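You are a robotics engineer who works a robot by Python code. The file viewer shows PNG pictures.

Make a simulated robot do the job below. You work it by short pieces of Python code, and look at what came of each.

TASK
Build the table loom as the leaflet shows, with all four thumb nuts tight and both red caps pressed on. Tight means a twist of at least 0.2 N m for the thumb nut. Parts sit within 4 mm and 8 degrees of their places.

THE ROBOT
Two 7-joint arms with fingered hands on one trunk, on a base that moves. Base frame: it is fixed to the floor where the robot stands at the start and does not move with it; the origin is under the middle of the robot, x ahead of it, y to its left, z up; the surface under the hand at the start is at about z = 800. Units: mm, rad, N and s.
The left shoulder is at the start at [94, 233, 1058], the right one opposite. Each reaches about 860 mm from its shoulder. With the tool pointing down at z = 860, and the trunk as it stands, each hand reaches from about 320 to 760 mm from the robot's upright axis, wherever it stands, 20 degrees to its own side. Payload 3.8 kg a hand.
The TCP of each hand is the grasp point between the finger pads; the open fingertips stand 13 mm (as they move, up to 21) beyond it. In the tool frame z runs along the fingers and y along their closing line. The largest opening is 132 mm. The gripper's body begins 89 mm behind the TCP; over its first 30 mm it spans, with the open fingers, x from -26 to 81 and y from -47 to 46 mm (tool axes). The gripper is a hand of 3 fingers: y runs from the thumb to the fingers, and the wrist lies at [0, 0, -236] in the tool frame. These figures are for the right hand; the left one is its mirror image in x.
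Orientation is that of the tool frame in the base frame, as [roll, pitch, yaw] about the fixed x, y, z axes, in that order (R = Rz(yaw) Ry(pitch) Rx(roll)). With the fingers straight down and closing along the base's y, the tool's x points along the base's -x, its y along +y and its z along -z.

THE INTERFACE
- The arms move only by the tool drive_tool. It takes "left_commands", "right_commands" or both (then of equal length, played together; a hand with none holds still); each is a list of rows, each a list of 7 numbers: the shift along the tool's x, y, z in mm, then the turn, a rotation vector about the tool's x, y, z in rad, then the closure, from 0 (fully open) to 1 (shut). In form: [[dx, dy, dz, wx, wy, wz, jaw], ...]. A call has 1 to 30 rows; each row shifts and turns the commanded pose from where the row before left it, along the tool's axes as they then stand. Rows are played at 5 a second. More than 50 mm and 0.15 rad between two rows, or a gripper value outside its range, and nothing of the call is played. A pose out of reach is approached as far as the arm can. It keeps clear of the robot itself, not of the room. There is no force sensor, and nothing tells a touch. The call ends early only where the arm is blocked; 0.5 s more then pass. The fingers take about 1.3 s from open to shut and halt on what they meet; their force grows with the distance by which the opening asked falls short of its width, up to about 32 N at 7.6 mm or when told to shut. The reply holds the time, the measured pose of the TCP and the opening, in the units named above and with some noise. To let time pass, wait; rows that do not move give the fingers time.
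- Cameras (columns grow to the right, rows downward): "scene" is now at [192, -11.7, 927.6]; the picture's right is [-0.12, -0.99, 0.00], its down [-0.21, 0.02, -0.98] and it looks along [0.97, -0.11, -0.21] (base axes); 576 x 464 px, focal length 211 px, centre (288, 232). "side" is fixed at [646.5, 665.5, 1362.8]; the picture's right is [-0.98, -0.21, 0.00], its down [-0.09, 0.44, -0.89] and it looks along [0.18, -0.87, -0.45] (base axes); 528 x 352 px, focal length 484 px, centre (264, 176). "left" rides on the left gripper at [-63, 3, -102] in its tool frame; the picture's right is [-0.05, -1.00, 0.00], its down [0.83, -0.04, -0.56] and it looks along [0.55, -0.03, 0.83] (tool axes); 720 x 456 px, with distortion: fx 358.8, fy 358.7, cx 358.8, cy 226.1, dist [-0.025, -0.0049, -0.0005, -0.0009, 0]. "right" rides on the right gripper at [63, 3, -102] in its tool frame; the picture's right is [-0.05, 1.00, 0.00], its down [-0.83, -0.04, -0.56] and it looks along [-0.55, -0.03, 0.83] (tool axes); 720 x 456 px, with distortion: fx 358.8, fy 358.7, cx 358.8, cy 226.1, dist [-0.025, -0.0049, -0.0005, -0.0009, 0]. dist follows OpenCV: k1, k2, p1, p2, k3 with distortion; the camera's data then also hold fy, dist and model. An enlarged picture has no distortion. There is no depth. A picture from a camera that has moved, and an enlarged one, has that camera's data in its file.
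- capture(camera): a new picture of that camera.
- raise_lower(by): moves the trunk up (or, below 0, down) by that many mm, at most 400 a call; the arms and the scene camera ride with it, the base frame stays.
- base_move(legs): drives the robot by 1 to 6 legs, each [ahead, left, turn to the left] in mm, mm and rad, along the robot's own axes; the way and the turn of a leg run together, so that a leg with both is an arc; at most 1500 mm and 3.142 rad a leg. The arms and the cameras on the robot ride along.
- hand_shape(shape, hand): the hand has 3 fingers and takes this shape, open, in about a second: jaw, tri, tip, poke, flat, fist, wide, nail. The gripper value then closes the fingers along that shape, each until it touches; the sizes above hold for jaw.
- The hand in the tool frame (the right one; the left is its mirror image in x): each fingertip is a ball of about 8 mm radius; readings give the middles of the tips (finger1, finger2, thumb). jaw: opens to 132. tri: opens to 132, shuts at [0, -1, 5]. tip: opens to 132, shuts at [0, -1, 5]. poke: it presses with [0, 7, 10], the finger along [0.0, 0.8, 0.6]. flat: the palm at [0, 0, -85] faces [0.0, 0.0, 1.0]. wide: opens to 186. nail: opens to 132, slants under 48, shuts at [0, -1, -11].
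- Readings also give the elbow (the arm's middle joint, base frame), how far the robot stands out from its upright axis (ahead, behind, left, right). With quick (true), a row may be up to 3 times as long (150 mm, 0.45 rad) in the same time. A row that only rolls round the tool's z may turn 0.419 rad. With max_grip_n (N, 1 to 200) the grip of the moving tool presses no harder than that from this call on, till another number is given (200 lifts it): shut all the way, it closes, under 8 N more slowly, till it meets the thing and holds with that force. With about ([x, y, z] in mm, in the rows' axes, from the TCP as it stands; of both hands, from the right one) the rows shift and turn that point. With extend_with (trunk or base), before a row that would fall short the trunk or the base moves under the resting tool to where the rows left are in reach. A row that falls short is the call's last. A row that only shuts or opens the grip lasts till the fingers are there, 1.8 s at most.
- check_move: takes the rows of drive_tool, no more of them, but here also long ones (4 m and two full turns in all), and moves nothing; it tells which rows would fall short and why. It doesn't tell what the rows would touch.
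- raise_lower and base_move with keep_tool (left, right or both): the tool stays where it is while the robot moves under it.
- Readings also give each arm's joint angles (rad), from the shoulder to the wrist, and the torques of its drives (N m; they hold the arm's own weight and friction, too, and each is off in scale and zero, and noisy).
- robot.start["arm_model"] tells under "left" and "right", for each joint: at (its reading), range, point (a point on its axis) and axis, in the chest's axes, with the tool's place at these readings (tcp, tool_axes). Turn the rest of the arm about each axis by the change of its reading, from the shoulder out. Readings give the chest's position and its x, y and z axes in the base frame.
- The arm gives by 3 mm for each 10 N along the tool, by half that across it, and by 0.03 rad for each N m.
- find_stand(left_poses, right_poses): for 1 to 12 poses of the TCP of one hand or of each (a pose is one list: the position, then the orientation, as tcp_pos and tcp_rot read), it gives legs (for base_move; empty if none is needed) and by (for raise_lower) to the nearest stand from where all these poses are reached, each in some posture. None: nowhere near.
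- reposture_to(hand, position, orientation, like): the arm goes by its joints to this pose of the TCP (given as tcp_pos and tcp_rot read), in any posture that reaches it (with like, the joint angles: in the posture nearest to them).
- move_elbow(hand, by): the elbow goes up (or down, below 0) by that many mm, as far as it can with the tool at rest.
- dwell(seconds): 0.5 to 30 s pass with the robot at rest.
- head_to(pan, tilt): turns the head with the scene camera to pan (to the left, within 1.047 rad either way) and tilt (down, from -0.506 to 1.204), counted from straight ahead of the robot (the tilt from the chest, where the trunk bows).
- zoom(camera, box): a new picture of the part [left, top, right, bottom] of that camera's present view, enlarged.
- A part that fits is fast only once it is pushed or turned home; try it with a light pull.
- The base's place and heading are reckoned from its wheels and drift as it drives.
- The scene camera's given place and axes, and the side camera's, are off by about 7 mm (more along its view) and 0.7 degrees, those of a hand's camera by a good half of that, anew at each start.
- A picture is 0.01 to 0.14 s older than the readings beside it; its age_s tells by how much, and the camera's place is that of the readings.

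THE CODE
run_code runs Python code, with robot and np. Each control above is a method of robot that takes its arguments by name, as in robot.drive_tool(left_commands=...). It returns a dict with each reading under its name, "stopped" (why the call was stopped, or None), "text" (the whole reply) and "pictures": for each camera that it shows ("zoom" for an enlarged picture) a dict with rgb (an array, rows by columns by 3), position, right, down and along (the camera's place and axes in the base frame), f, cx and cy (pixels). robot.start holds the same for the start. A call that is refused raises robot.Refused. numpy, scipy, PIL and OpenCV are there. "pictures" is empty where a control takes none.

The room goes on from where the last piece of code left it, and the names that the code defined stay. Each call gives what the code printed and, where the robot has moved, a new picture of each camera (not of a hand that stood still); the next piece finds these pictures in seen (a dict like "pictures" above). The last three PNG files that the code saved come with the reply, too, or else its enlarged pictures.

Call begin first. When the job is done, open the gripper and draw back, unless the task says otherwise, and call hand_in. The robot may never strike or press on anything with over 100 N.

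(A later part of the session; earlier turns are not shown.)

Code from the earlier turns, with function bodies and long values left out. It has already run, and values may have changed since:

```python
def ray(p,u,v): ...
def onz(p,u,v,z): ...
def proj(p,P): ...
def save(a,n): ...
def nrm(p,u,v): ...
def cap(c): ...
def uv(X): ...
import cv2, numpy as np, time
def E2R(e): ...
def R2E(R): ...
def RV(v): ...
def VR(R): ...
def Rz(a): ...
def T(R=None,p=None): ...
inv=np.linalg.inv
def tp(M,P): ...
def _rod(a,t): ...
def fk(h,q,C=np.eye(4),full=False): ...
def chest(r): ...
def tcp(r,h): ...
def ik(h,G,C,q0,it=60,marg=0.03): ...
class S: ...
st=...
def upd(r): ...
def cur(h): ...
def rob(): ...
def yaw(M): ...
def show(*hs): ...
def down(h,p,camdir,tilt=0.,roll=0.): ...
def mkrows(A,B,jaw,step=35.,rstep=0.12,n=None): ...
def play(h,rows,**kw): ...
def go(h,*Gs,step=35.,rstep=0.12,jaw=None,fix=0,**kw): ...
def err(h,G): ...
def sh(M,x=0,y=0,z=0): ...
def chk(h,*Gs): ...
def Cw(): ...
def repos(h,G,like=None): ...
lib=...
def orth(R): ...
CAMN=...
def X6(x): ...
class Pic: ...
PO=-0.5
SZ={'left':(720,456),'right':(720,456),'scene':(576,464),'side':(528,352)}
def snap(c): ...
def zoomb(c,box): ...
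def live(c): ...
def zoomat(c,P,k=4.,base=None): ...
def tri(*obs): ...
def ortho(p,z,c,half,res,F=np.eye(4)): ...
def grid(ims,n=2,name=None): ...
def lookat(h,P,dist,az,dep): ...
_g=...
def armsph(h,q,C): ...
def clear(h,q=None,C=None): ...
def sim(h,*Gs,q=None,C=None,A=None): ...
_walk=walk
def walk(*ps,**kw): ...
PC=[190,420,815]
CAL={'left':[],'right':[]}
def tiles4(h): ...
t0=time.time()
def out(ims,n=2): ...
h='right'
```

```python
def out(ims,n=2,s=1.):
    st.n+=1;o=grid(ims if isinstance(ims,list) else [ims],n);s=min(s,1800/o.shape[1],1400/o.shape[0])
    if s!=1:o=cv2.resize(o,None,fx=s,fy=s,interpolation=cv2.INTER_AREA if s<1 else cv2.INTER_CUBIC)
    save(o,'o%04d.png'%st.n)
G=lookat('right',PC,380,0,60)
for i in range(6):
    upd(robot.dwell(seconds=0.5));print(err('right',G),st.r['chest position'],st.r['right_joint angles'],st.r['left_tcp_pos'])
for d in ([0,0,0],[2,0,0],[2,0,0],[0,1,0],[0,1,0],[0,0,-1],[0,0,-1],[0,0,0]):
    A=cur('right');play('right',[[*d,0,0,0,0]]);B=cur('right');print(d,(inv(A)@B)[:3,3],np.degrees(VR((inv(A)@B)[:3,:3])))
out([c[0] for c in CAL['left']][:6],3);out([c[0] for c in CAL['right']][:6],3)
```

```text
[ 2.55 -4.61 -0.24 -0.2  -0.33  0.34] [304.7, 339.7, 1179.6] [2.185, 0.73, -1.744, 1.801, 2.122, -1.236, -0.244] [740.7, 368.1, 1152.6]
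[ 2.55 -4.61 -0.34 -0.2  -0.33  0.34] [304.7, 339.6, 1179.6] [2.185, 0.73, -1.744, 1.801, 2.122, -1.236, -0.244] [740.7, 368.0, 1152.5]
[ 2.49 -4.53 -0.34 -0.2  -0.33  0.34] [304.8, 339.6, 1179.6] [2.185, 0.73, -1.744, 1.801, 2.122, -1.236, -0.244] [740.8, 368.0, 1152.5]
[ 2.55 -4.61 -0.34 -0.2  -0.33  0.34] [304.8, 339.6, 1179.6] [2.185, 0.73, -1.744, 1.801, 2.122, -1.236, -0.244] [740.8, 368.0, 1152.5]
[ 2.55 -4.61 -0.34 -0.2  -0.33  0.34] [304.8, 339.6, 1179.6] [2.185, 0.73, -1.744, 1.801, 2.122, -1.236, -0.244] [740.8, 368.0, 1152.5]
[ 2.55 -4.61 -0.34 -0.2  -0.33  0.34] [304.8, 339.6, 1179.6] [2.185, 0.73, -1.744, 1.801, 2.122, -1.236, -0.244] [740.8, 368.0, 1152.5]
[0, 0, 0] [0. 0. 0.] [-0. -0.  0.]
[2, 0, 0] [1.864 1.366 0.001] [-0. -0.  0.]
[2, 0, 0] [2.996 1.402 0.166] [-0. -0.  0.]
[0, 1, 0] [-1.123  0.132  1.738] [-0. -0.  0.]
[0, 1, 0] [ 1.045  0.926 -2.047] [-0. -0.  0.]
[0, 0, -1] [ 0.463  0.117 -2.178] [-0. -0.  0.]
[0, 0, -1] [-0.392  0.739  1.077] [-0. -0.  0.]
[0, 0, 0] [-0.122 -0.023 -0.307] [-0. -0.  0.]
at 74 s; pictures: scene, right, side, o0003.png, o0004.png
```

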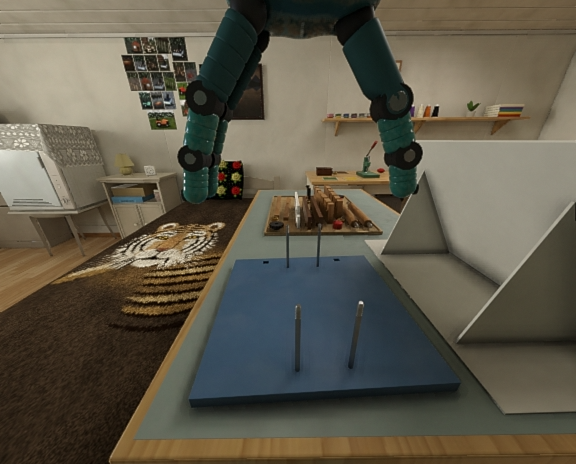

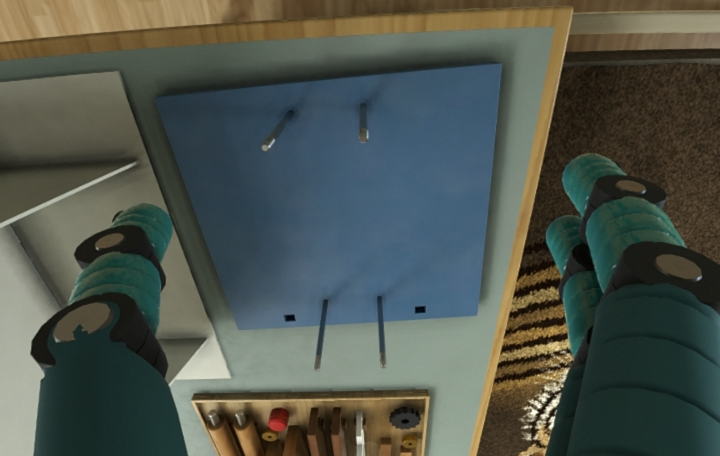

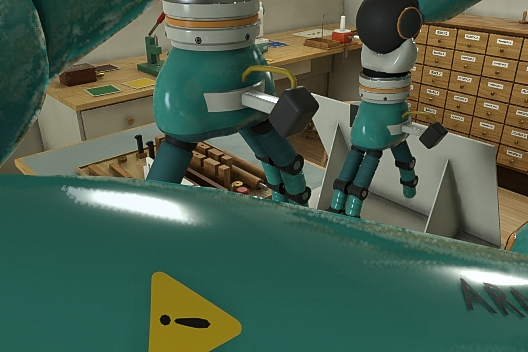

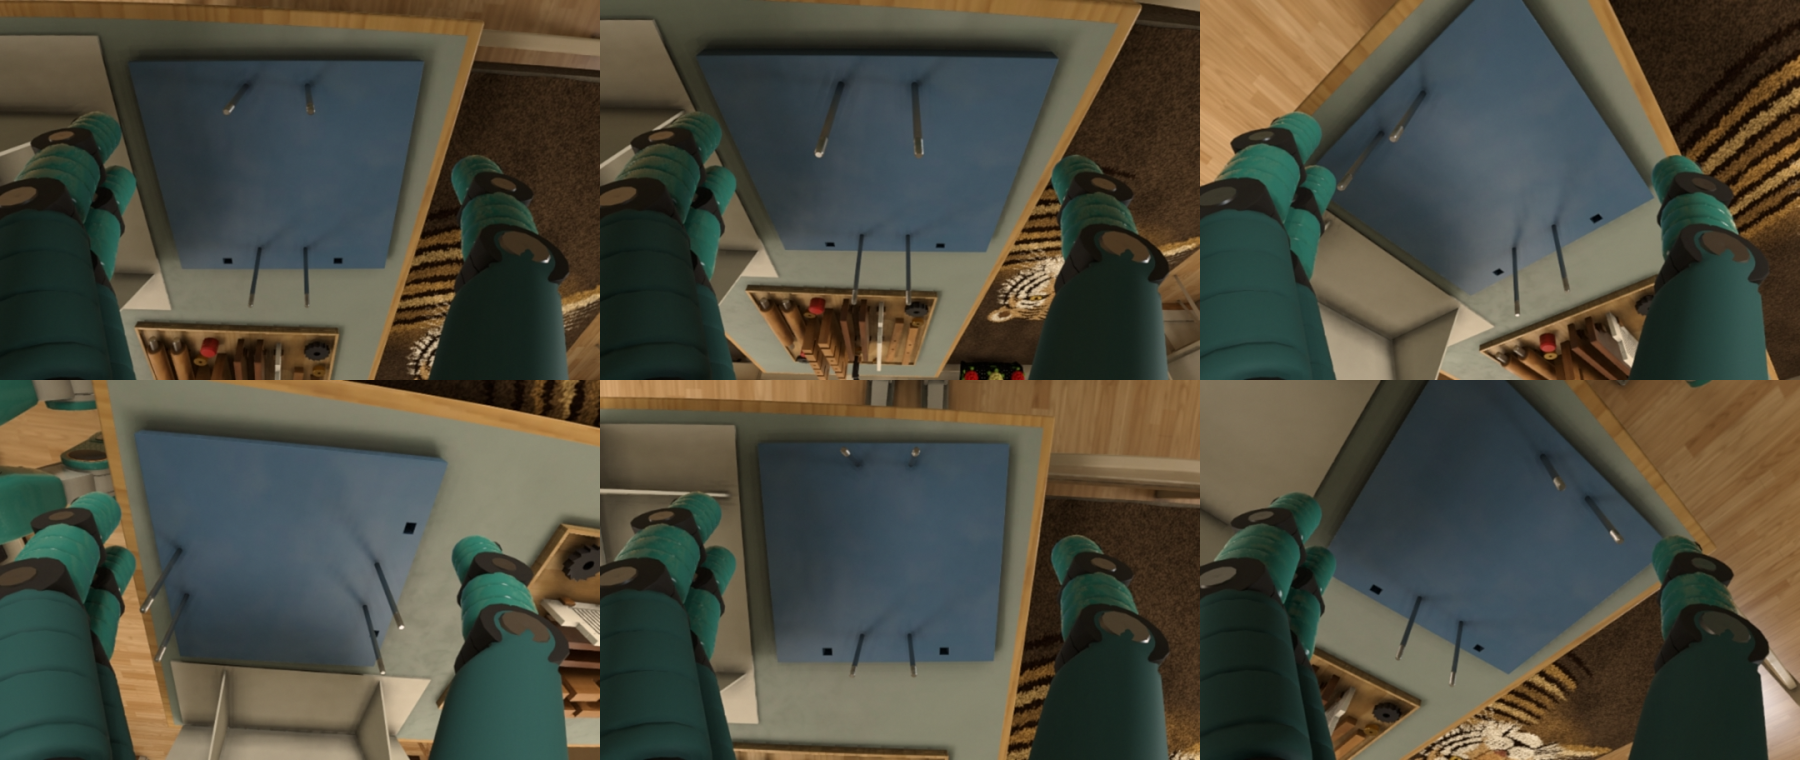

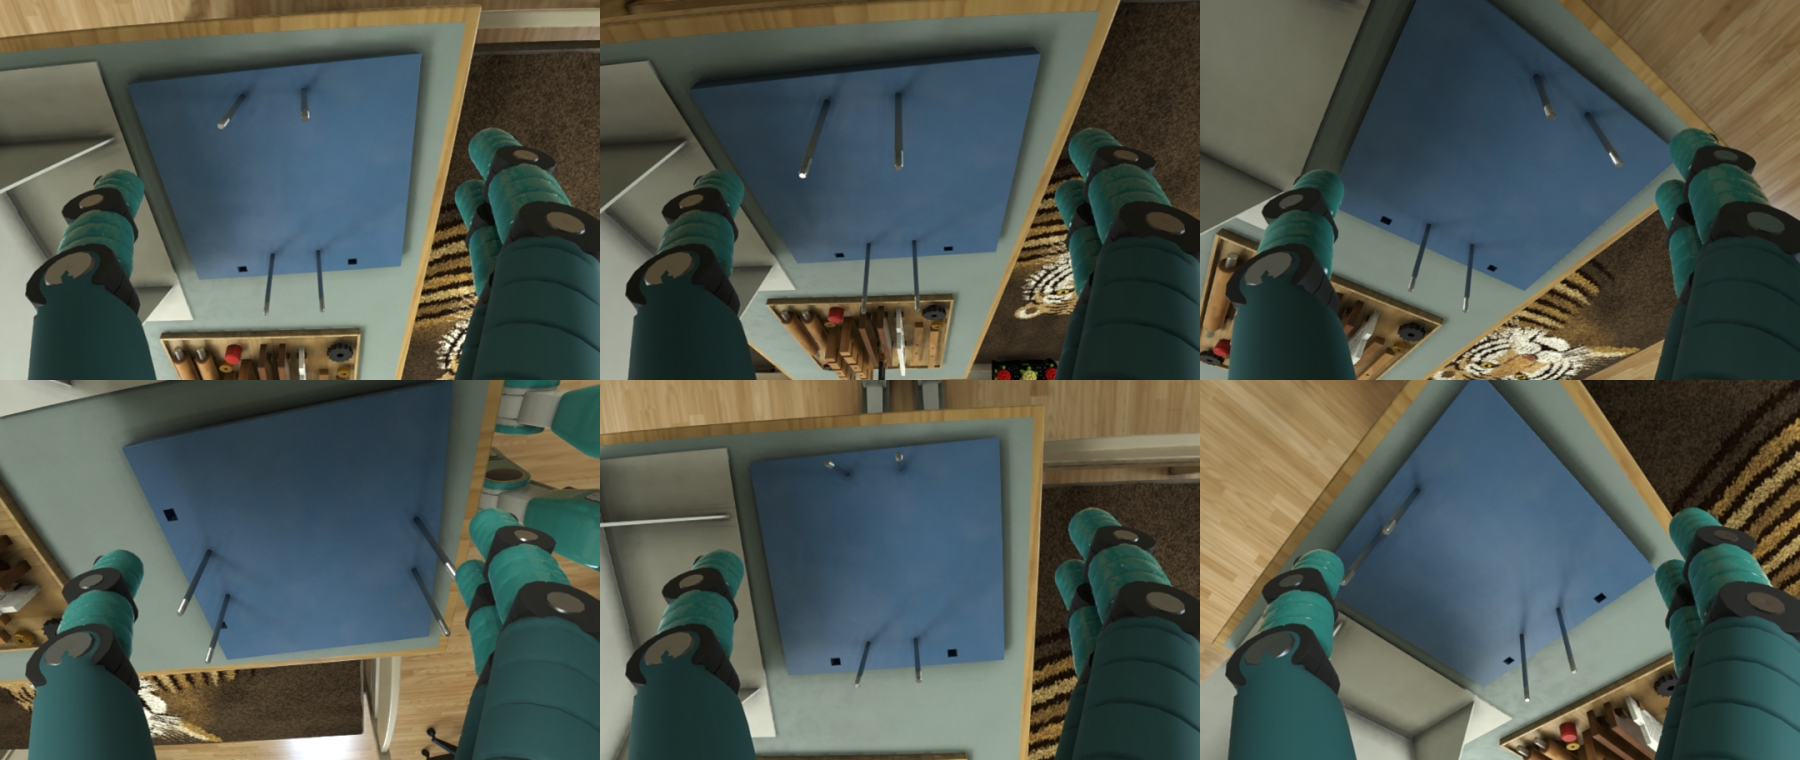

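```python
a=CAL['right'][0];b=CAL['right'][1];c=CAL['right'][3]
k=1.2
def m(p,u,v,i): return (p[0],(u-600*(i%3))*k,(v-380*(i//3))*k)
for n,ob in dict(c_nr=[(a,130,83,0),(b,693,88,1)],c_nl=[(a,420,54,0),(b,1039,55,1),(c,445,638,3)],c_fr=[(a,199,278,0),(b,790,263,1),(c,124,446,3)],c_fl=[(a,401,265,0),(b,996,252,1),(c,229,659,3)],h1=[(a,242,269,0),(c,170,514,3)],h2=[(a,352,261,0),(c,224,625,3)],
   r1=[(a,220,126,0),(b,802,175,1),(c,452,573,3)],r2=[(a,305,118,0),(b,898,167,1),(c,446,633,3)],r3=[(a,267,314,0),(b,863,310,1),(c,181,613,3)],r4=[(a,322,310,0),(b,917,307,1),(c,208,660,3)]).items():
    print(n,*tri(*[m(*o) for o in ob]))
out(CAL['right'][1][1:]); out(CAL['left'][3][1:])
```

```text
c_nr [ 48.858 247.935 815.978] [0.34, 0.34]
c_nl [ 25.393 532.431 848.259] [7.38, 1.92, 7.47]
c_fr [321.381 259.912 829.454] [4.98, 5.06, 0.09]
c_fl [310.959 557.421 828.034] [1.15, 0.81, 1.92]
h1 [308.712 329.357 826.557] [1.44, 1.44]
h2 [297.504 486.64  829.617] [1.53, 1.53]
r1 [ 66.938 365.08  919.417] [0.58, 0.69, 0.38]
r2 [ 62.736 429.601 921.291] [1.03, 0.59, 0.61]
r3 [283.354 377.252 920.598] [2.76, 1.83, 1.1]
r4 [280.38  439.904 920.135] [2.43, 1.61, 0.96]
at 74 s; pictures: o0005.png, o0006.png
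```

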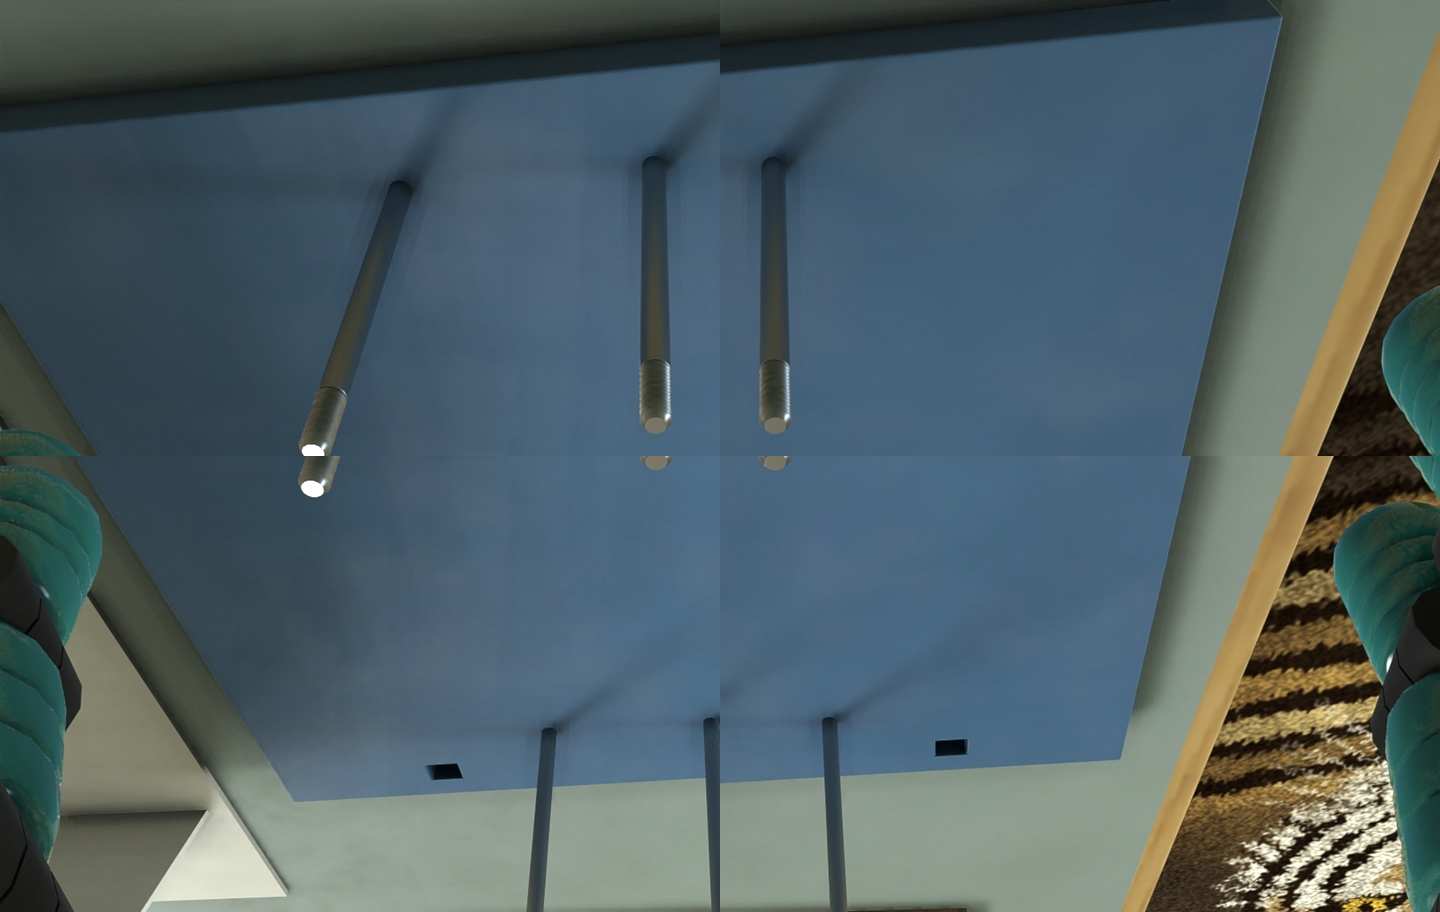

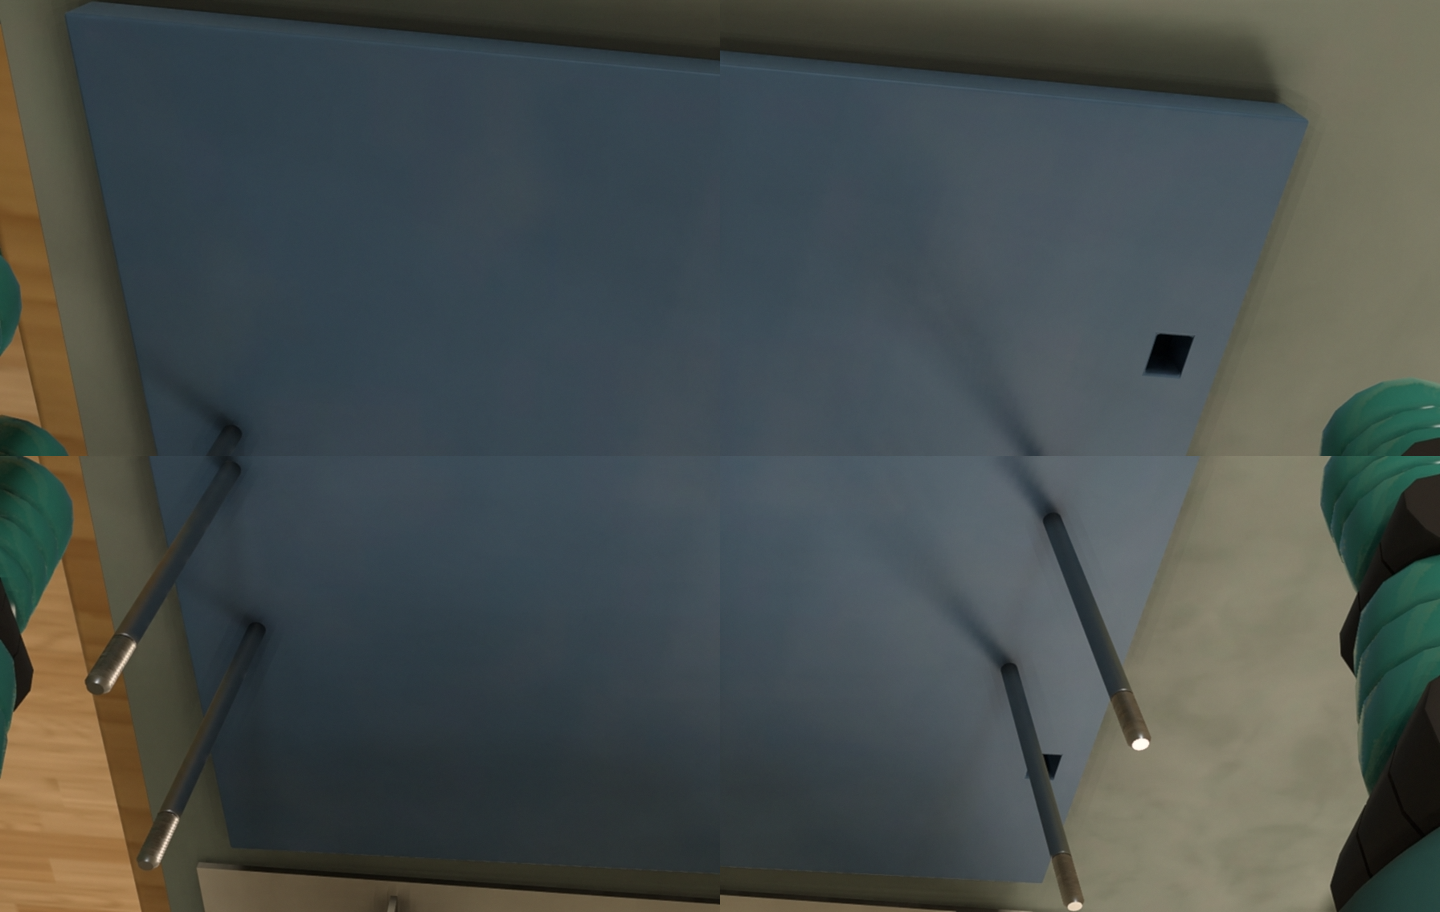

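```python
lib=r'''
class Mod:
    """edge model: segs (P0,P1,n), cyls (P0,P1,r,n), circs (C,axis,r,n), boxes (lo,hi) as occluders"""
    def __init__(s): s.segs=[];s.cyls=[];s.circs=[];s.boxes=[];s.ocyl=[]
    def seg(s,a,b,n=6): s.segs.append((np.array(a,float),np.array(b,float),n));return s
    def loop(s,P,n=6):
        for i in range(len(P)): s.seg(P[i],P[(i+1)%len(P)],n[i] if hasattr(n,'__len__') else n)
        return s
    def cyl(s,a,b,r,n=8,occ=True):
        s.cyls.append((np.array(a,float),np.array(b,float),r,n))
        if occ: s.ocyl.append((np.array(a,float),np.array(b,float),r))
        return s
    def circ(s,c,ax,r,n=12): s.circs.append((np.array(c,float),np.array(ax,float),r,n));return s
    def box(s,lo,hi): s.boxes.append((np.array(lo,float),np.array(hi,float)));return s
    def prism(s,prof,y0,y1,ns,nt=2):
        s.loop([[x,y0,z] for x,z in prof],ns);s.loop([[x,y1,z] for x,z in prof],ns)
        for x,z in prof: s.seg([x,y0,z],[x,y1,z],nt)
        return s
    def pts(s,c,mul=1):
        P=[];D=[]
        if s.segs:
            A=np.array([x[0] for x in s.segs]);B=np.array([x[1] for x in s.segs]);n=np.array([x[2]*mul for x in s.segs])
            i=np.repeat(np.arange(len(n)),n);t=(np.arange(n.sum())-np.repeat(np.cumsum(n)-n,n)+(1 if mul==1 else .5))/(n[i]+(1 if mul==1 else 0))
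            P.append(A[i]+(B-A)[i]*t[:,None]);D.append((B-A)[i])
        for a,b,r,n in s.cyls:
            n*=mul;ax=(b-a)/np.linalg.norm(b-a);v=c-a;v=v-ax*(v@ax);d=np.linalg.norm(v);v/=d;w=np.cross(ax,v);k=min(r/d,.99)
            t=((np.arange(n)+1)/(n+1))[:,None]
            for sg in (1,-1): P.append(a+(b-a)*t+r*(v*k+sg*w*np.sqrt(1-k*k)));D.append(np.tile(ax,(n,1)))
        for C,ax,r,n in s.circs:
            n*=mul;e=np.cross(ax,[.3,.5,.81]);e/=np.linalg.norm(e);f=np.cross(ax,e);t=(np.arange(n)*2*np.pi/n)[:,None]
            P.append(C+r*(e*np.cos(t)+f*np.sin(t)));D.append(-e*np.sin(t)+f*np.cos(t))
        P=np.vstack(P);D=np.vstack(D);return P,D/np.linalg.norm(D,axis=1)[:,None]
    def hidden(s,P,c,eps=0.15):
        d=c-P;L=np.linalg.norm(d,axis=1);d=d/L[:,None];h=np.zeros(len(P),bool);dd=np.where(np.abs(d)<1e-9,1e-9,d)
        for lo,hi in s.boxes:
            t1=(lo+eps-P)/dd;t2=(hi-eps-P)/dd;a=np.minimum(t1,t2).max(1);b=np.maximum(t1,t2).min(1)
            h|=(b>np.maximum(a,0))&(a<L)
        for a,b,r in s.ocyl:
            l=np.linalg.norm(b-a);ax=(b-a)/l;o=P-a;oz=o@ax;dz=d@ax;op=o-oz[:,None]*ax;dp=d-dz[:,None]*ax
            A=(dp*dp).sum(1)+1e-12;B=(op*dp).sum(1);C=(op*op).sum(1)-(r-eps)**2;q=B*B-A*C;sq=np.sqrt(np.maximum(q,0));dz=np.where(np.abs(dz)<1e-9,1e-9,dz)
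            z1=(eps-oz)/dz;z2=(l-eps-oz)/dz;t0=np.maximum((-B-sq)/A,np.minimum(z1,z2));t1=np.minimum((-B+sq)/A,np.maximum(z1,z2))
            h|=(q>0)&(t1>np.maximum(t0,0))&(t0<L)
        return h
def fmask(p):
    if getattr(p,'_m',None) is None:
        a=cv2.GaussianBlur(p.rgb,(0,0),1.5).astype(float);m=((a[...,1]>1.55*a[...,0]+3)&(a[...,1]>0.92*a[...,2])).astype(np.uint8)
        m=cv2.morphologyEx(m,cv2.MORPH_OPEN,np.ones((5,5),np.uint8));k=int(p.f/360*14)|1
        m=cv2.morphologyEx(m,cv2.MORPH_CLOSE,cv2.getStructuringElement(cv2.MORPH_ELLIPSE,(k*2+1,k*2+1)))
        p._m=cv2.dilate(m,np.ones((9,9),np.uint8));p._f=np.sqrt(p.rgb.astype(np.float32)+8)*16
    return p._m
def edges(p,M,P,D,R,thr=1.2):
    """M: object in camera frame. returns ok mask, found pixel, normal"""
    Q=tp(M,P);q=p.pc(Q);t=p.pc(Q+D@M[:3,:3].T*0.5)-q;ln=np.linalg.norm(t,axis=1);t/=ln[:,None]+1e-9;n=np.stack([-t[:,1],t[:,0]],1)
    H,W=p.rgb.shape[:2];m=fmask(p);ok=(Q[:,2]>20)&(q[:,0]>3)&(q[:,0]<W-4)&(q[:,1]>3)&(q[:,1]<H-4)&(ln*Q[:,2]/p.f>0.1)
    R=int(np.ceil(R));s=np.arange(-R-4,R+5.);w=np.arange(-2,3.)
    G=(q[:,None,None]+n[:,None,None]*s[None,:,None,None]+t[:,None,None]*w[None,None,:,None]).astype(np.float32);G=np.nan_to_num(G).clip(-5,5000)
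    V=cv2.remap(p._f,G[...,0].reshape(len(q),-1),G[...,1].reshape(len(q),-1),cv2.INTER_LINEAR,borderMode=cv2.BORDER_REPLICATE).reshape(len(q),len(s),5,3).mean(2)
    from scipy.ndimage import gaussian_filter1d
    g=np.linalg.norm(gaussian_filter1d(V,1.0,axis=1,order=1),axis=2)/1.73;g=g[:,3:-3];s=s[3:-3]
    pk=(g[:,1:-1]>=g[:,:-2])&(g[:,1:-1]>g[:,2:]);sc=np.where(pk,np.minimum(g[:,1:-1],12)**0.7*np.exp(-0.5*(s[1:-1]/(0.7*R))**2),0)
    i=sc.argmax(1)+1;k=np.arange(len(q));a,b,c=g[k,i-1],g[k,i],g[k,i+1];off=s[i]+0.5*(a-c)/np.minimum(a-2*b+c,-1e-6)
    f=q+n*off[:,None];ok&=(sc.max(1)>0)&(b>thr)
    fi=np.nan_to_num(f).round().astype(int);ok&=(fi[:,0]>1)&(fi[:,0]<W-2)&(fi[:,1]>1)&(fi[:,1]<H-2)
    ok&=m[fi[:,1].clip(0,H-1),fi[:,0].clip(0,W-1)]==0
    return ok,f,n
def fit(pics,fun,x0,Rs=(4,2,1,0.6),prior=None,occ=None,verb=True):
    """fun(x)-> (model, [object pose in each camera frame]); Rs search range in mm; prior(x)-> extra residuals (unit=0.2mm)"""
    x=np.array(x0,float)
    for R in Rs:
        mod,Ms=fun(x);data=[]
        for j,(p,M) in enumerate(zip(pics,Ms)):
            c=inv(M)[:3,3];P,D=mod.pts(c);Z=tp(M,P)[:,2];ok,f,n=edges(p,M,P,D,np.clip(R*p.f/np.median(np.abs(Z)),2,60));ok&=~mod.hidden(P,c)
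            for om,OM in (occ or []):
                K=inv(OM)@p.pose();ok&=~om.hidden(tp(K@M,P),K[:3,3],-0.5)
            data.append((ok,f[ok],n[ok],Z[ok]/p.f,c))
        cache={}
        def res(x):
            mod,Ms=fun(x);o=[]
            for j,(p,M,(ok,f,n,k,c)) in enumerate(zip(pics,Ms,data)):
                if not len(f): continue
                if cache.get(j,(None,))[0] is not mod: cache[j]=(mod,mod.pts(c)[0][ok])
                o.append(((p.pc(tp(M,cache[j][1]))-f)*n).sum(1)*k/0.2)
            return np.concatenate(o) if o else np.zeros(1)
        sc=max(R/0.2/4,0.8)
        for it in range(4):
            r0=res(x)
            if it%2==0: J=np.array([(res(x+1e-3*e)-r0)/1e-3 for e in np.eye(len(x))]).T
            for _ in range(1):
                w=1/(1+(r0/sc)**2);A=J.T@(J*w[:,None]);b=J.T@(w*r0)
                if prior is not None:
                    p0=prior(x);Jp=np.array([(prior(x+1e-3*e)-p0)/1e-3 for e in np.eye(len(x))]).T;A=A+Jp.T@Jp*4;b=b+Jp.T@p0*4
                x=x-np.linalg.solve(A+1e-3*np.eye(len(x)),b)
    r0=res(x);st.sd=2*np.sqrt(np.diag(np.linalg.inv(A+1e-3*np.eye(len(x)))));st.q=(len(r0),float(np.median(np.abs(r0))*0.2),float((np.abs(r0)<1.5).mean()))
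    if verb: print('fit n=%d med=%.3f in=%.2f'%st.q)
    return x
def D6(x): return T(RV(np.radians(x[3:6])),x[:3])
def V6(M): return np.r_[M[:3,3],np.degrees(VR(M[:3,:3]))]
def fitobj(pics,mod,M0,dof=(0,1,2,3,4,5),sig=(10,10,10,5,5,5),frames=None,**kw):
    dof=list(dof);Cs=[inv(p.pose()) for p in pics] if frames is None else [inv(f) for f in frames]
    def full(x): y=np.zeros(6);y[dof]=x;return y
    x=fit(pics,lambda x:(mod,[C@M0@D6(full(x)) for C in Cs]),np.zeros(len(dof)),prior=lambda x:x/np.array(sig)[dof],**kw)
    return M0@D6(full(x))
def draw(p,*items,img=None,frame=None):
    a=(p.rgb if img is None else img).copy();cols=[(255,255,0),(255,0,255),(0,255,255),(0,255,0)]
    for k,(mod,O) in enumerate(items):
        M=inv(p.pose() if frame is None else frame)@O;c=inv(M)[:3,3];P,D=mod.pts(c,3);P=P[~mod.hidden(P,c)];Q=tp(M,P);q=p.pc(Q[Q[:,2]>10])
        for u,v in q:
            if -5<u<2000 and -5<v<2000: cv2.circle(a,(int(u*16),int(v*16)),12,cols[k%4],-1,cv2.LINE_AA,4)
    return a
def platemod(s):
    x0,x1,hy,rx,ry,rh,rr,hx,hyy,ha,hb,th=s;m=Mod()
    m.loop([[x0,-hy,0],[x1,-hy,0],[x1,hy,0],[x0,hy,0]],30);m.box([x0,-hy,-th],[x1,hy,0])
    for sy in (1,-1):
        m.loop([[hx-ha,sy*hyy-hb,0],[hx+ha,sy*hyy-hb,0],[hx+ha,sy*hyy+hb,0],[hx-ha,sy*hyy+hb,0]],4)
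        for sx in (1,-1):
            m.cyl([sx*rx,sy*ry,2],[sx*rx,sy*ry,rh-2],rr,14);m.circ([sx*rx,sy*ry,rh],[0,0,1],rr-1.1,8)
    return m
'''
open('lib4.py','w').write(lib);exec(lib)
PS=np.array([-131,143,152,109,32,101,3,131,79,5.3,6,14.])
PL=T(Rz(np.radians(3)),[173.3,403,820])
mod=platemod(PS)
ims=[]
for h in ('right','left'):
    for c in CAL[h][:3]:
        M=fitobj(c[:1],mod,PL,Rs=(15,10,6,3));print(V6(M));ims.append(draw(c[0],(mod,M)))
out(ims,3)
```

```text
fit n=265 med=0.672 in=0.31
[173.811 402.662 818.065  -0.202  -0.713   2.709]
fit n=293 med=0.548 in=0.29
[175.241 403.449 819.227   0.012  -2.707   2.63 ]
fit n=254 med=0.705 in=0.23
[174.56  404.269 819.99    0.569  -2.046   2.196]
fit n=266 med=0.931 in=0.21
[170.143 398.969 818.698  -0.73   -2.94    2.513]
fit n=293 med=0.761 in=0.23
[166.221 398.672 821.12    0.737  -1.663   2.999]
fit n=243 med=0.729 in=0.28
[168.406 399.436 828.471  -2.442   0.072   2.927]
at 74 s; pictures: o0007.png
```

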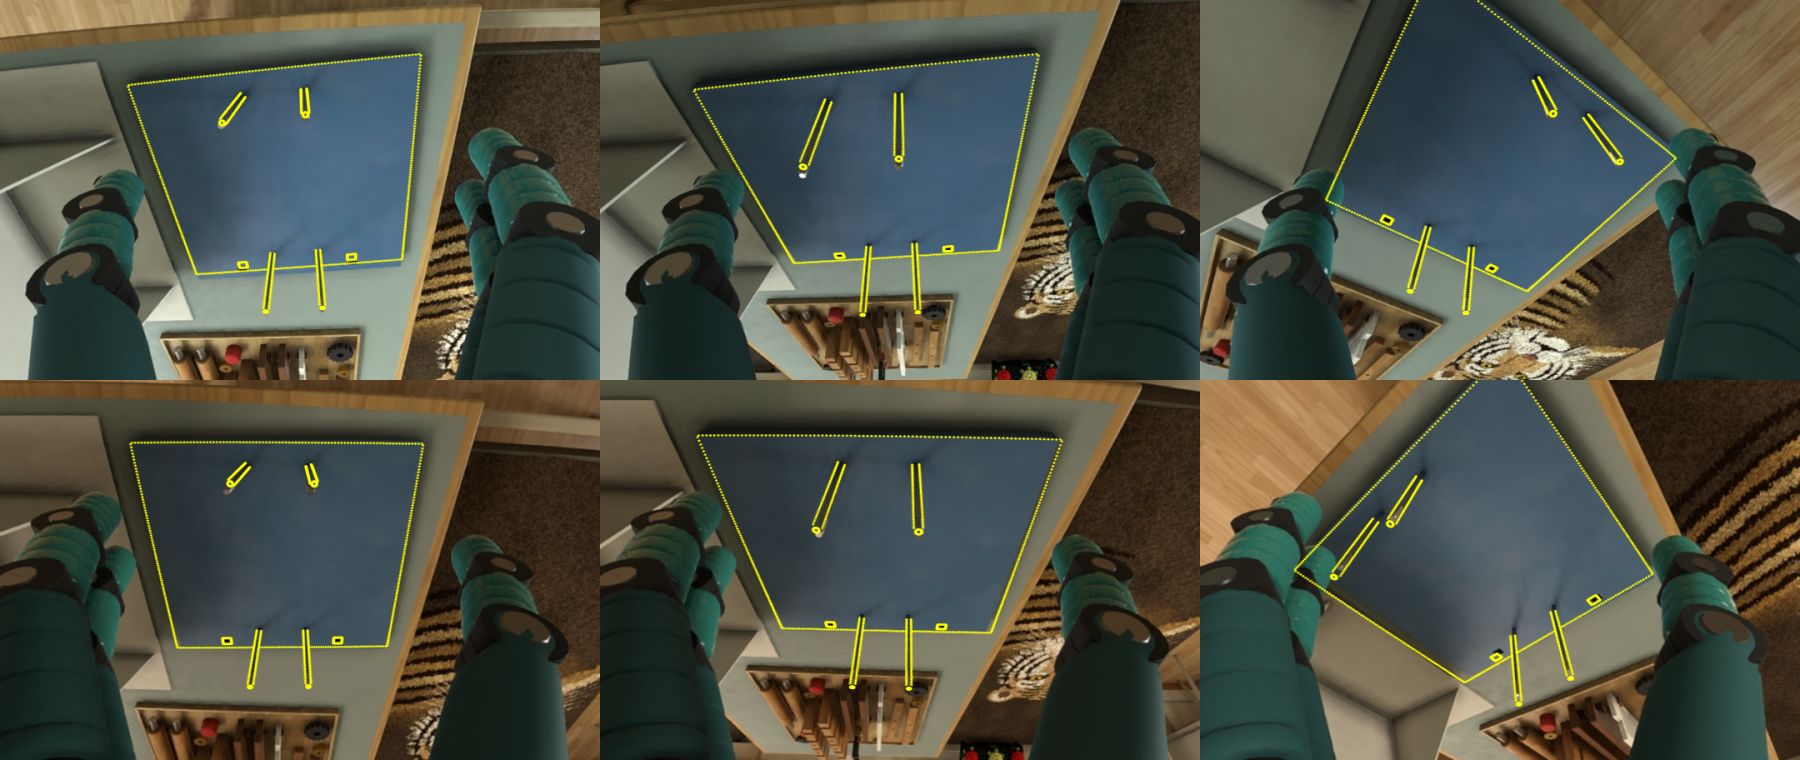

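```python
from functools import lru_cache
_pm=platemod
@lru_cache(64)
def platemod(s):
    m=_pm(s);x0,x1,hy=s[:3];th=s[11]
    m.loop([[x0,-hy,-th],[x1,-hy,-th],[x1,hy,-th],[x0,hy,-th]],10);return m
views=[(h,c) for h in ('left','right') for c in CAL[h]]
def mk(sel,noise):
    pics=[p for h,c in views for p in c[sel]]
    def fun(x):
        mod=platemod(tuple(x[:12]));O=T(Rz(np.radians(x[15])),x[12:15]);Ms=[]
        for i,(h,c) in enumerate(views):
            H=c[0].hand(h);N=H@D6(x[28+6*i:34+6*i])@inv(H) if noise else np.eye(4)
            M=inv(N@inv(c[0].Wm())@c[0].raw@D6(x[16:22] if h=='left' else x[22:28]))@O;Ms+=[M]*len(c[sel])
        return mod,Ms
    return pics,fun
x0=np.r_[-133,150,152,111,32,105,3,137,80,5.3,6,14,173.3,403,816,3,np.zeros(12)]
sg=np.r_[8,8,8,5,3,6,.5,8,5,1,1,3,10,10,10,3,[4,4,4,.5,.5,.5]*2]
t0=time.time()
pics,fun=mk(slice(0,1),False)
x=fit(pics,fun,x0,Rs=(12,8,6,4),prior=lambda x:(x-x0)/sg);print(x,time.time()-t0)
x0b=np.r_[x0,np.zeros(84)];sgb=np.r_[sg,[1,1,1,.2,.2,.2]*14]
pics,fun=mk(slice(0,1),True)
x=fit(pics,fun,np.r_[x,np.zeros(84)],Rs=(4,3,2),prior=lambda x:(x-x0b)/sgb);print(x[:28],time.time()-t0)
pics,fun=mk(slice(1,5),True)
x=fit(pics,fun,x,Rs=(2,1.2,0.8),prior=lambda x:(x-x0b)/sgb);print(x[:28],st.sd[:28],time.time()-t0);print(x[28:].reshape(-1,6))
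xcal=x
mod,Ms=fun(x)
out([draw(p,(mod,M),frame=np.eye(4)) for p,M in list(zip(pics,Ms))[32:36]])
```

```text
fit n=4109 med=0.434 in=0.40
[-134.574  151.073  150.619  109.847   31.956   99.14     2.713  134.982   80.123    5.086    5.947    1.167  172.892  401.43   819.943    2.613    2.985
    5.157    0.343    0.323   -0.033    0.275   -1.144   -1.25    -0.198    0.278   -0.056   -0.056] 2.1881306171417236
fit n=4245 med=0.096 in=0.85
[-137.218  153.325  153.     112.      32.61   100.744    2.868  136.926   81.536    5.154    6.068    0.138  172.737  400.791  817.025    2.633    3.127
    2.142   -3.225    0.147   -0.075    0.205   -0.936   -3.484   -3.828    0.211   -0.112   -0.055] 4.142543792724609
fit n=3723 med=0.041 in=0.94
[-136.189  152.115  151.884  111.349   32.413   99.746    2.933  137.      80.       5.3      6.      -0.     172.769  400.953  818.177    2.649    3.154
    2.2     -1.668    0.079   -0.073    0.191   -1.053   -3.301   -2.309    0.152   -0.083   -0.062] [1.025 1.149 1.143 0.838 0.244 0.759 0.024 7.937 4.984 1.    1.    0.05  0.398 0.404 1.582 0.21  0.808 0.909 2.429 0.077 0.127 0.19  0.828 0.932 2.44  0.078
 0.127 0.19 ] 13.859717607498169
[[-0.891 -0.26   0.092 -0.028 -0.092  0.069]
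 [ 0.973 -0.702  0.367 -0.002  0.013  0.081]
 [-0.145  0.547  0.198 -0.042  0.017 -0.034]
 [-0.811  0.285 -0.384  0.022 -0.082 -0.018]
 [-0.206  0.206 -0.596 -0.028  0.062  0.029]
 [ 0.554  0.56   0.316  0.055  0.005  0.005]
 [ 0.574 -0.834 -0.154  0.013  0.053 -0.091]
 [ 0.107  0.153 -0.115  0.018  0.065  0.041]
 [ 0.624 -0.69  -0.665  0.006 -0.037 -0.057]
 [-0.643 -0.259  0.473 -0.023  0.038  0.011]
 [ 0.812  0.113  0.714  0.04   0.065 -0.056]
 [ 0.44  -0.204 -1.432  0.08  -0.067  0.11 ]
 [ 0.277  0.426  0.765 -0.062  0.009 -0.034]
 [-1.361  0.413  0.252 -0.046 -0.065 -0.019]]
at 74 s; pictures: o0008.png
```

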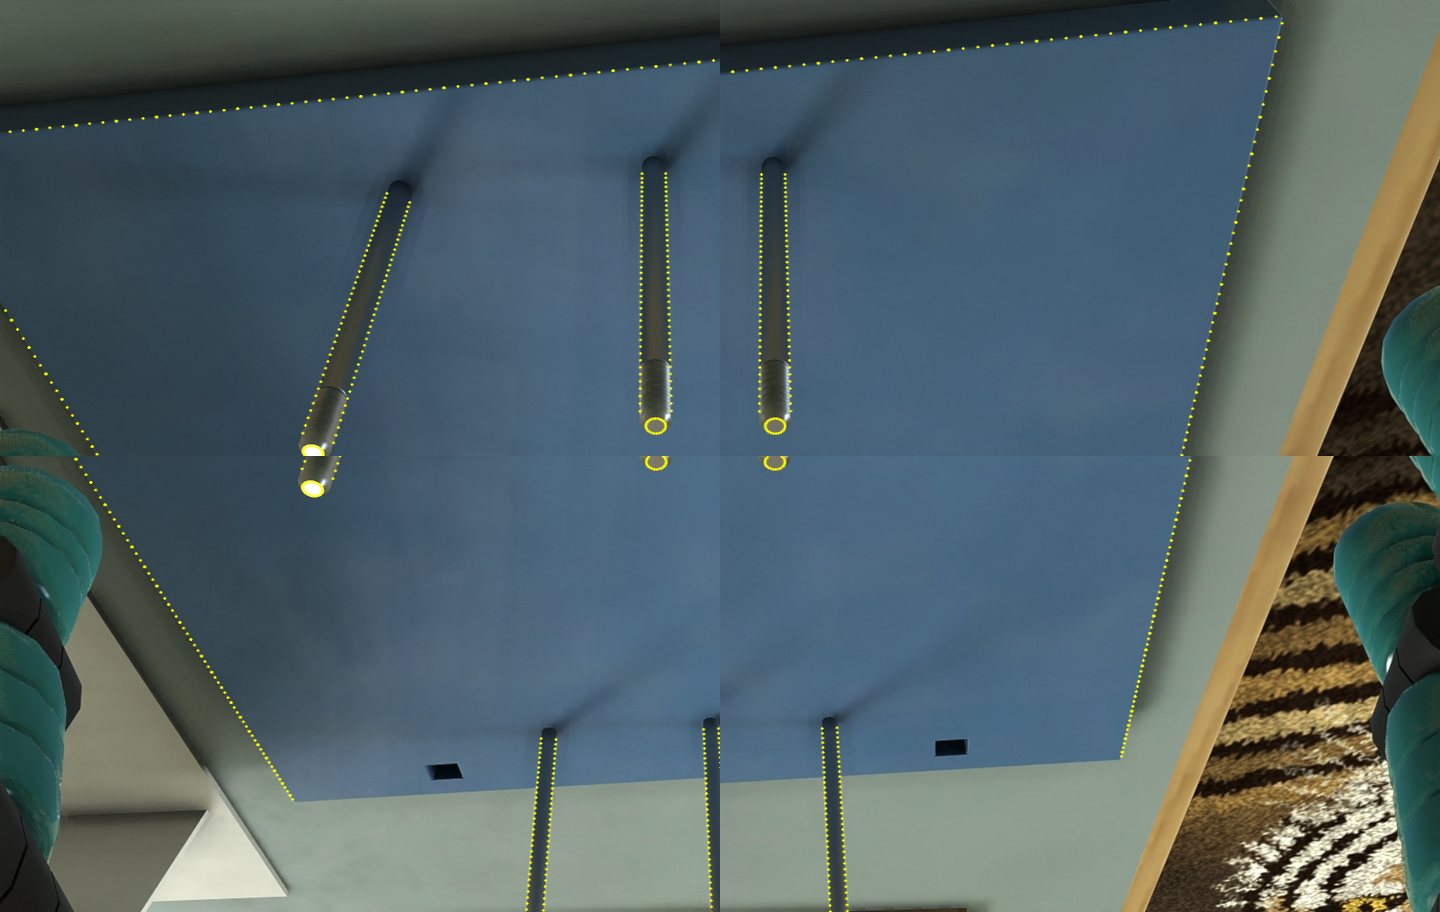

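```python
PS=xcal[:12].copy();PS[7:12]=[136.3,81,5.1,6,14]
st.CC['left']=D6(xcal[16:22]);st.CC['right']=D6(xcal[22:28]);PL=T(Rz(np.radians(xcal[15])),xcal[12:15])
h='right'
go(h,lookat(h,PC,400,0,62))
TR=[];cmd=np.eye(4)
def rel(h,d,n=1):
    global cmd
    row=[*(np.array(d[:3])/n),*(np.array(d[3:6])/n),st.jaw[h]]
    play(h,[[float(a) for a in row]]*n)
    for i in range(n): cmd=cmd@T(RV(row[3:6]),row[:3])
for d,n in [([0,0,0,0,0,0],1),([1,0,0,0,0,0],1),([0,1,0,0,0,0],1),([0,0,1,0,0,0],1),([-.5,-.5,0,0,0,0],1),([0,0,-100,0,0,0],4),([0,80,0,0,0,0],3),([0,-160,0,0,0,0],5),([0,80,0,0,0,0],3),([-80,0,0,0,0,0],3),([80,0,0,0,0,0],3),([0,0,100,0,0,0],4),([0,0,0,0,0,.3],3),([0,0,0,0,0,-.3],3)]:
    rel(h,d,n);upd(robot.dwell(seconds=0.5))
    c=[snap(h)]+tiles4(h);TR.append((cmd.copy(),c));
mod=platemod(tuple(PS))
def campose(c,mod=None,O=None,Rs=(5,3,1.5,.8)):
    mod=mod or platemod(tuple(PS));O=PL if O is None else O
    M=fitobj(c,mod,O,Rs=Rs,verb=False);return O@inv(M)@c[0].pose()
HEo={h:np.mean([inv(c[0].tcp[h])@c[0].raw for c in CAL[h]],0) for h in CAL}
for k in HEo: HEo[k][:3,:3]=orth(HEo[k][:3,:3]);print(HEo[k])
V=[]
for cm,c in TR:
    K=campose(c)@inv(HEo[h]@st.CC[h]);V.append(K)
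    print(V6(cm).round(1),'vis-cmd',V6(inv(V[0]@cm)@K).round(2),'read-vis',V6(inv(K)@c[0].hand(h)).round(2),'%.2f'%st.q[2])
```

```text
[[  -0.052    0.83     0.555  -62.589]
 [  -0.999   -0.044   -0.028    3.978]
 [   0.001   -0.555    0.832 -101.243]
 [   0.       0.       0.       1.   ]]
[[  -0.053   -0.831   -0.554   63.106]
 [   0.999   -0.044   -0.029    3.618]
 [   0.      -0.555    0.832 -101.703]
 [   0.       0.       0.       1.   ]]
[0. 0. 0. 0. 0. 0.] vis-cmd [ 0.  0.  0. -0.  0.  0.] read-vis [-0.94  0.12  0.88  0.01 -0.03  0.02] 0.85
[1. 0. 0. 0. 0. 0.] vis-cmd [ 0.12  0.   -0.96 -0.   -0.   -0.  ] read-vis [-1.09 -0.18  1.14  0.02 -0.03  0.02] 0.85
[1. 1. 0. 0. 0. 0.] vis-cmd [ 0.08 -0.01 -1.   -0.    0.    0.01] read-vis [-0.37  0.64  0.23  0.02 -0.03  0.01] 0.86
[1. 1. 1. 0. 0. 0.] vis-cmd [-0.08  1.08  0.11  0.01  0.    0.  ] read-vis [-0.36 -0.42  1.22  0.01 -0.03  0.02] 0.84
[0.5 0.5 1.  0.  0.  0. ] vis-cmd [-0.63  0.44 -0.02 -0.01  0.    0.01] read-vis [-0.64 -0.14  0.82  0.02 -0.03  0.01] 0.84
[  0.5   0.5 -99.    0.    0.    0. ] vis-cmd [-0.08  1.55 -3.74  0.02 -0.04 -0.01] read-vis [-0.29  0.24  1.23 -0.    0.01  0.03] 0.79
[  0.5  80.5 -99.    0.    0.    0. ] vis-cmd [ 0.69  0.18 -2.68  0.02 -0.02  0.01] read-vis [-0.72 -1.25  1.48 -0.01 -0.    0.01] 0.79
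[  0.5 -79.5 -99.    0.    0.    0. ] vis-cmd [ 4.07 -3.43 -1.   -0.28  0.16 -0.04] read-vis [-0.09  1.91  2.   -0.12 -0.07  0.06] 0.79
[  0.5   0.5 -99.    0.    0.    0. ] vis-cmd [ 0.2  -0.   -0.66 -0.2   0.17 -0.02] read-vis [-0.98 -0.53  0.13 -0.2  -0.09  0.04] 0.79
[-79.5   0.5 -99.    0.    0.    0. ] vis-cmd [-1.69  1.14 -0.97 -0.18  0.15 -0.04] read-vis [ 0.32 -0.19  0.89  0.03  0.05  0.01] 0.78
[  0.5   0.5 -99.    0.    0.    0. ] vis-cmd [-0.39  0.88 -2.06 -0.19  0.16 -0.02] read-vis [-0.29 -0.25  1.53 -0.02 -0.02  0.04] 0.80
[0.5 0.5 1.  0.  0.  0. ] vis-cmd [-0.88 -1.01 -1.5  -0.21  0.23 -0.03] read-vis [-0.31 -0.77  0.9  -0.   -0.08  0.05] 0.85
[ 0.5  0.5  1.   0.   0.  17.2] vis-cmd [-0.01 -0.12 -0.05 -0.03  0.25  0.02] read-vis [ 0.28 -0.01  0.01 -0.06 -0.01  0.03] 0.85
[0.5 0.5 1.  0.  0.  0. ] vis-cmd [-0.3   0.11  0.43 -0.1   0.16  0.08] read-vis [ 0.41  0.9   0.5  -0.07 -0.02  0.06] 0.86
at 94 s; pictures: scene, right, side, 272_zoom.png, 273_zoom.png, 274_zoom.png
```

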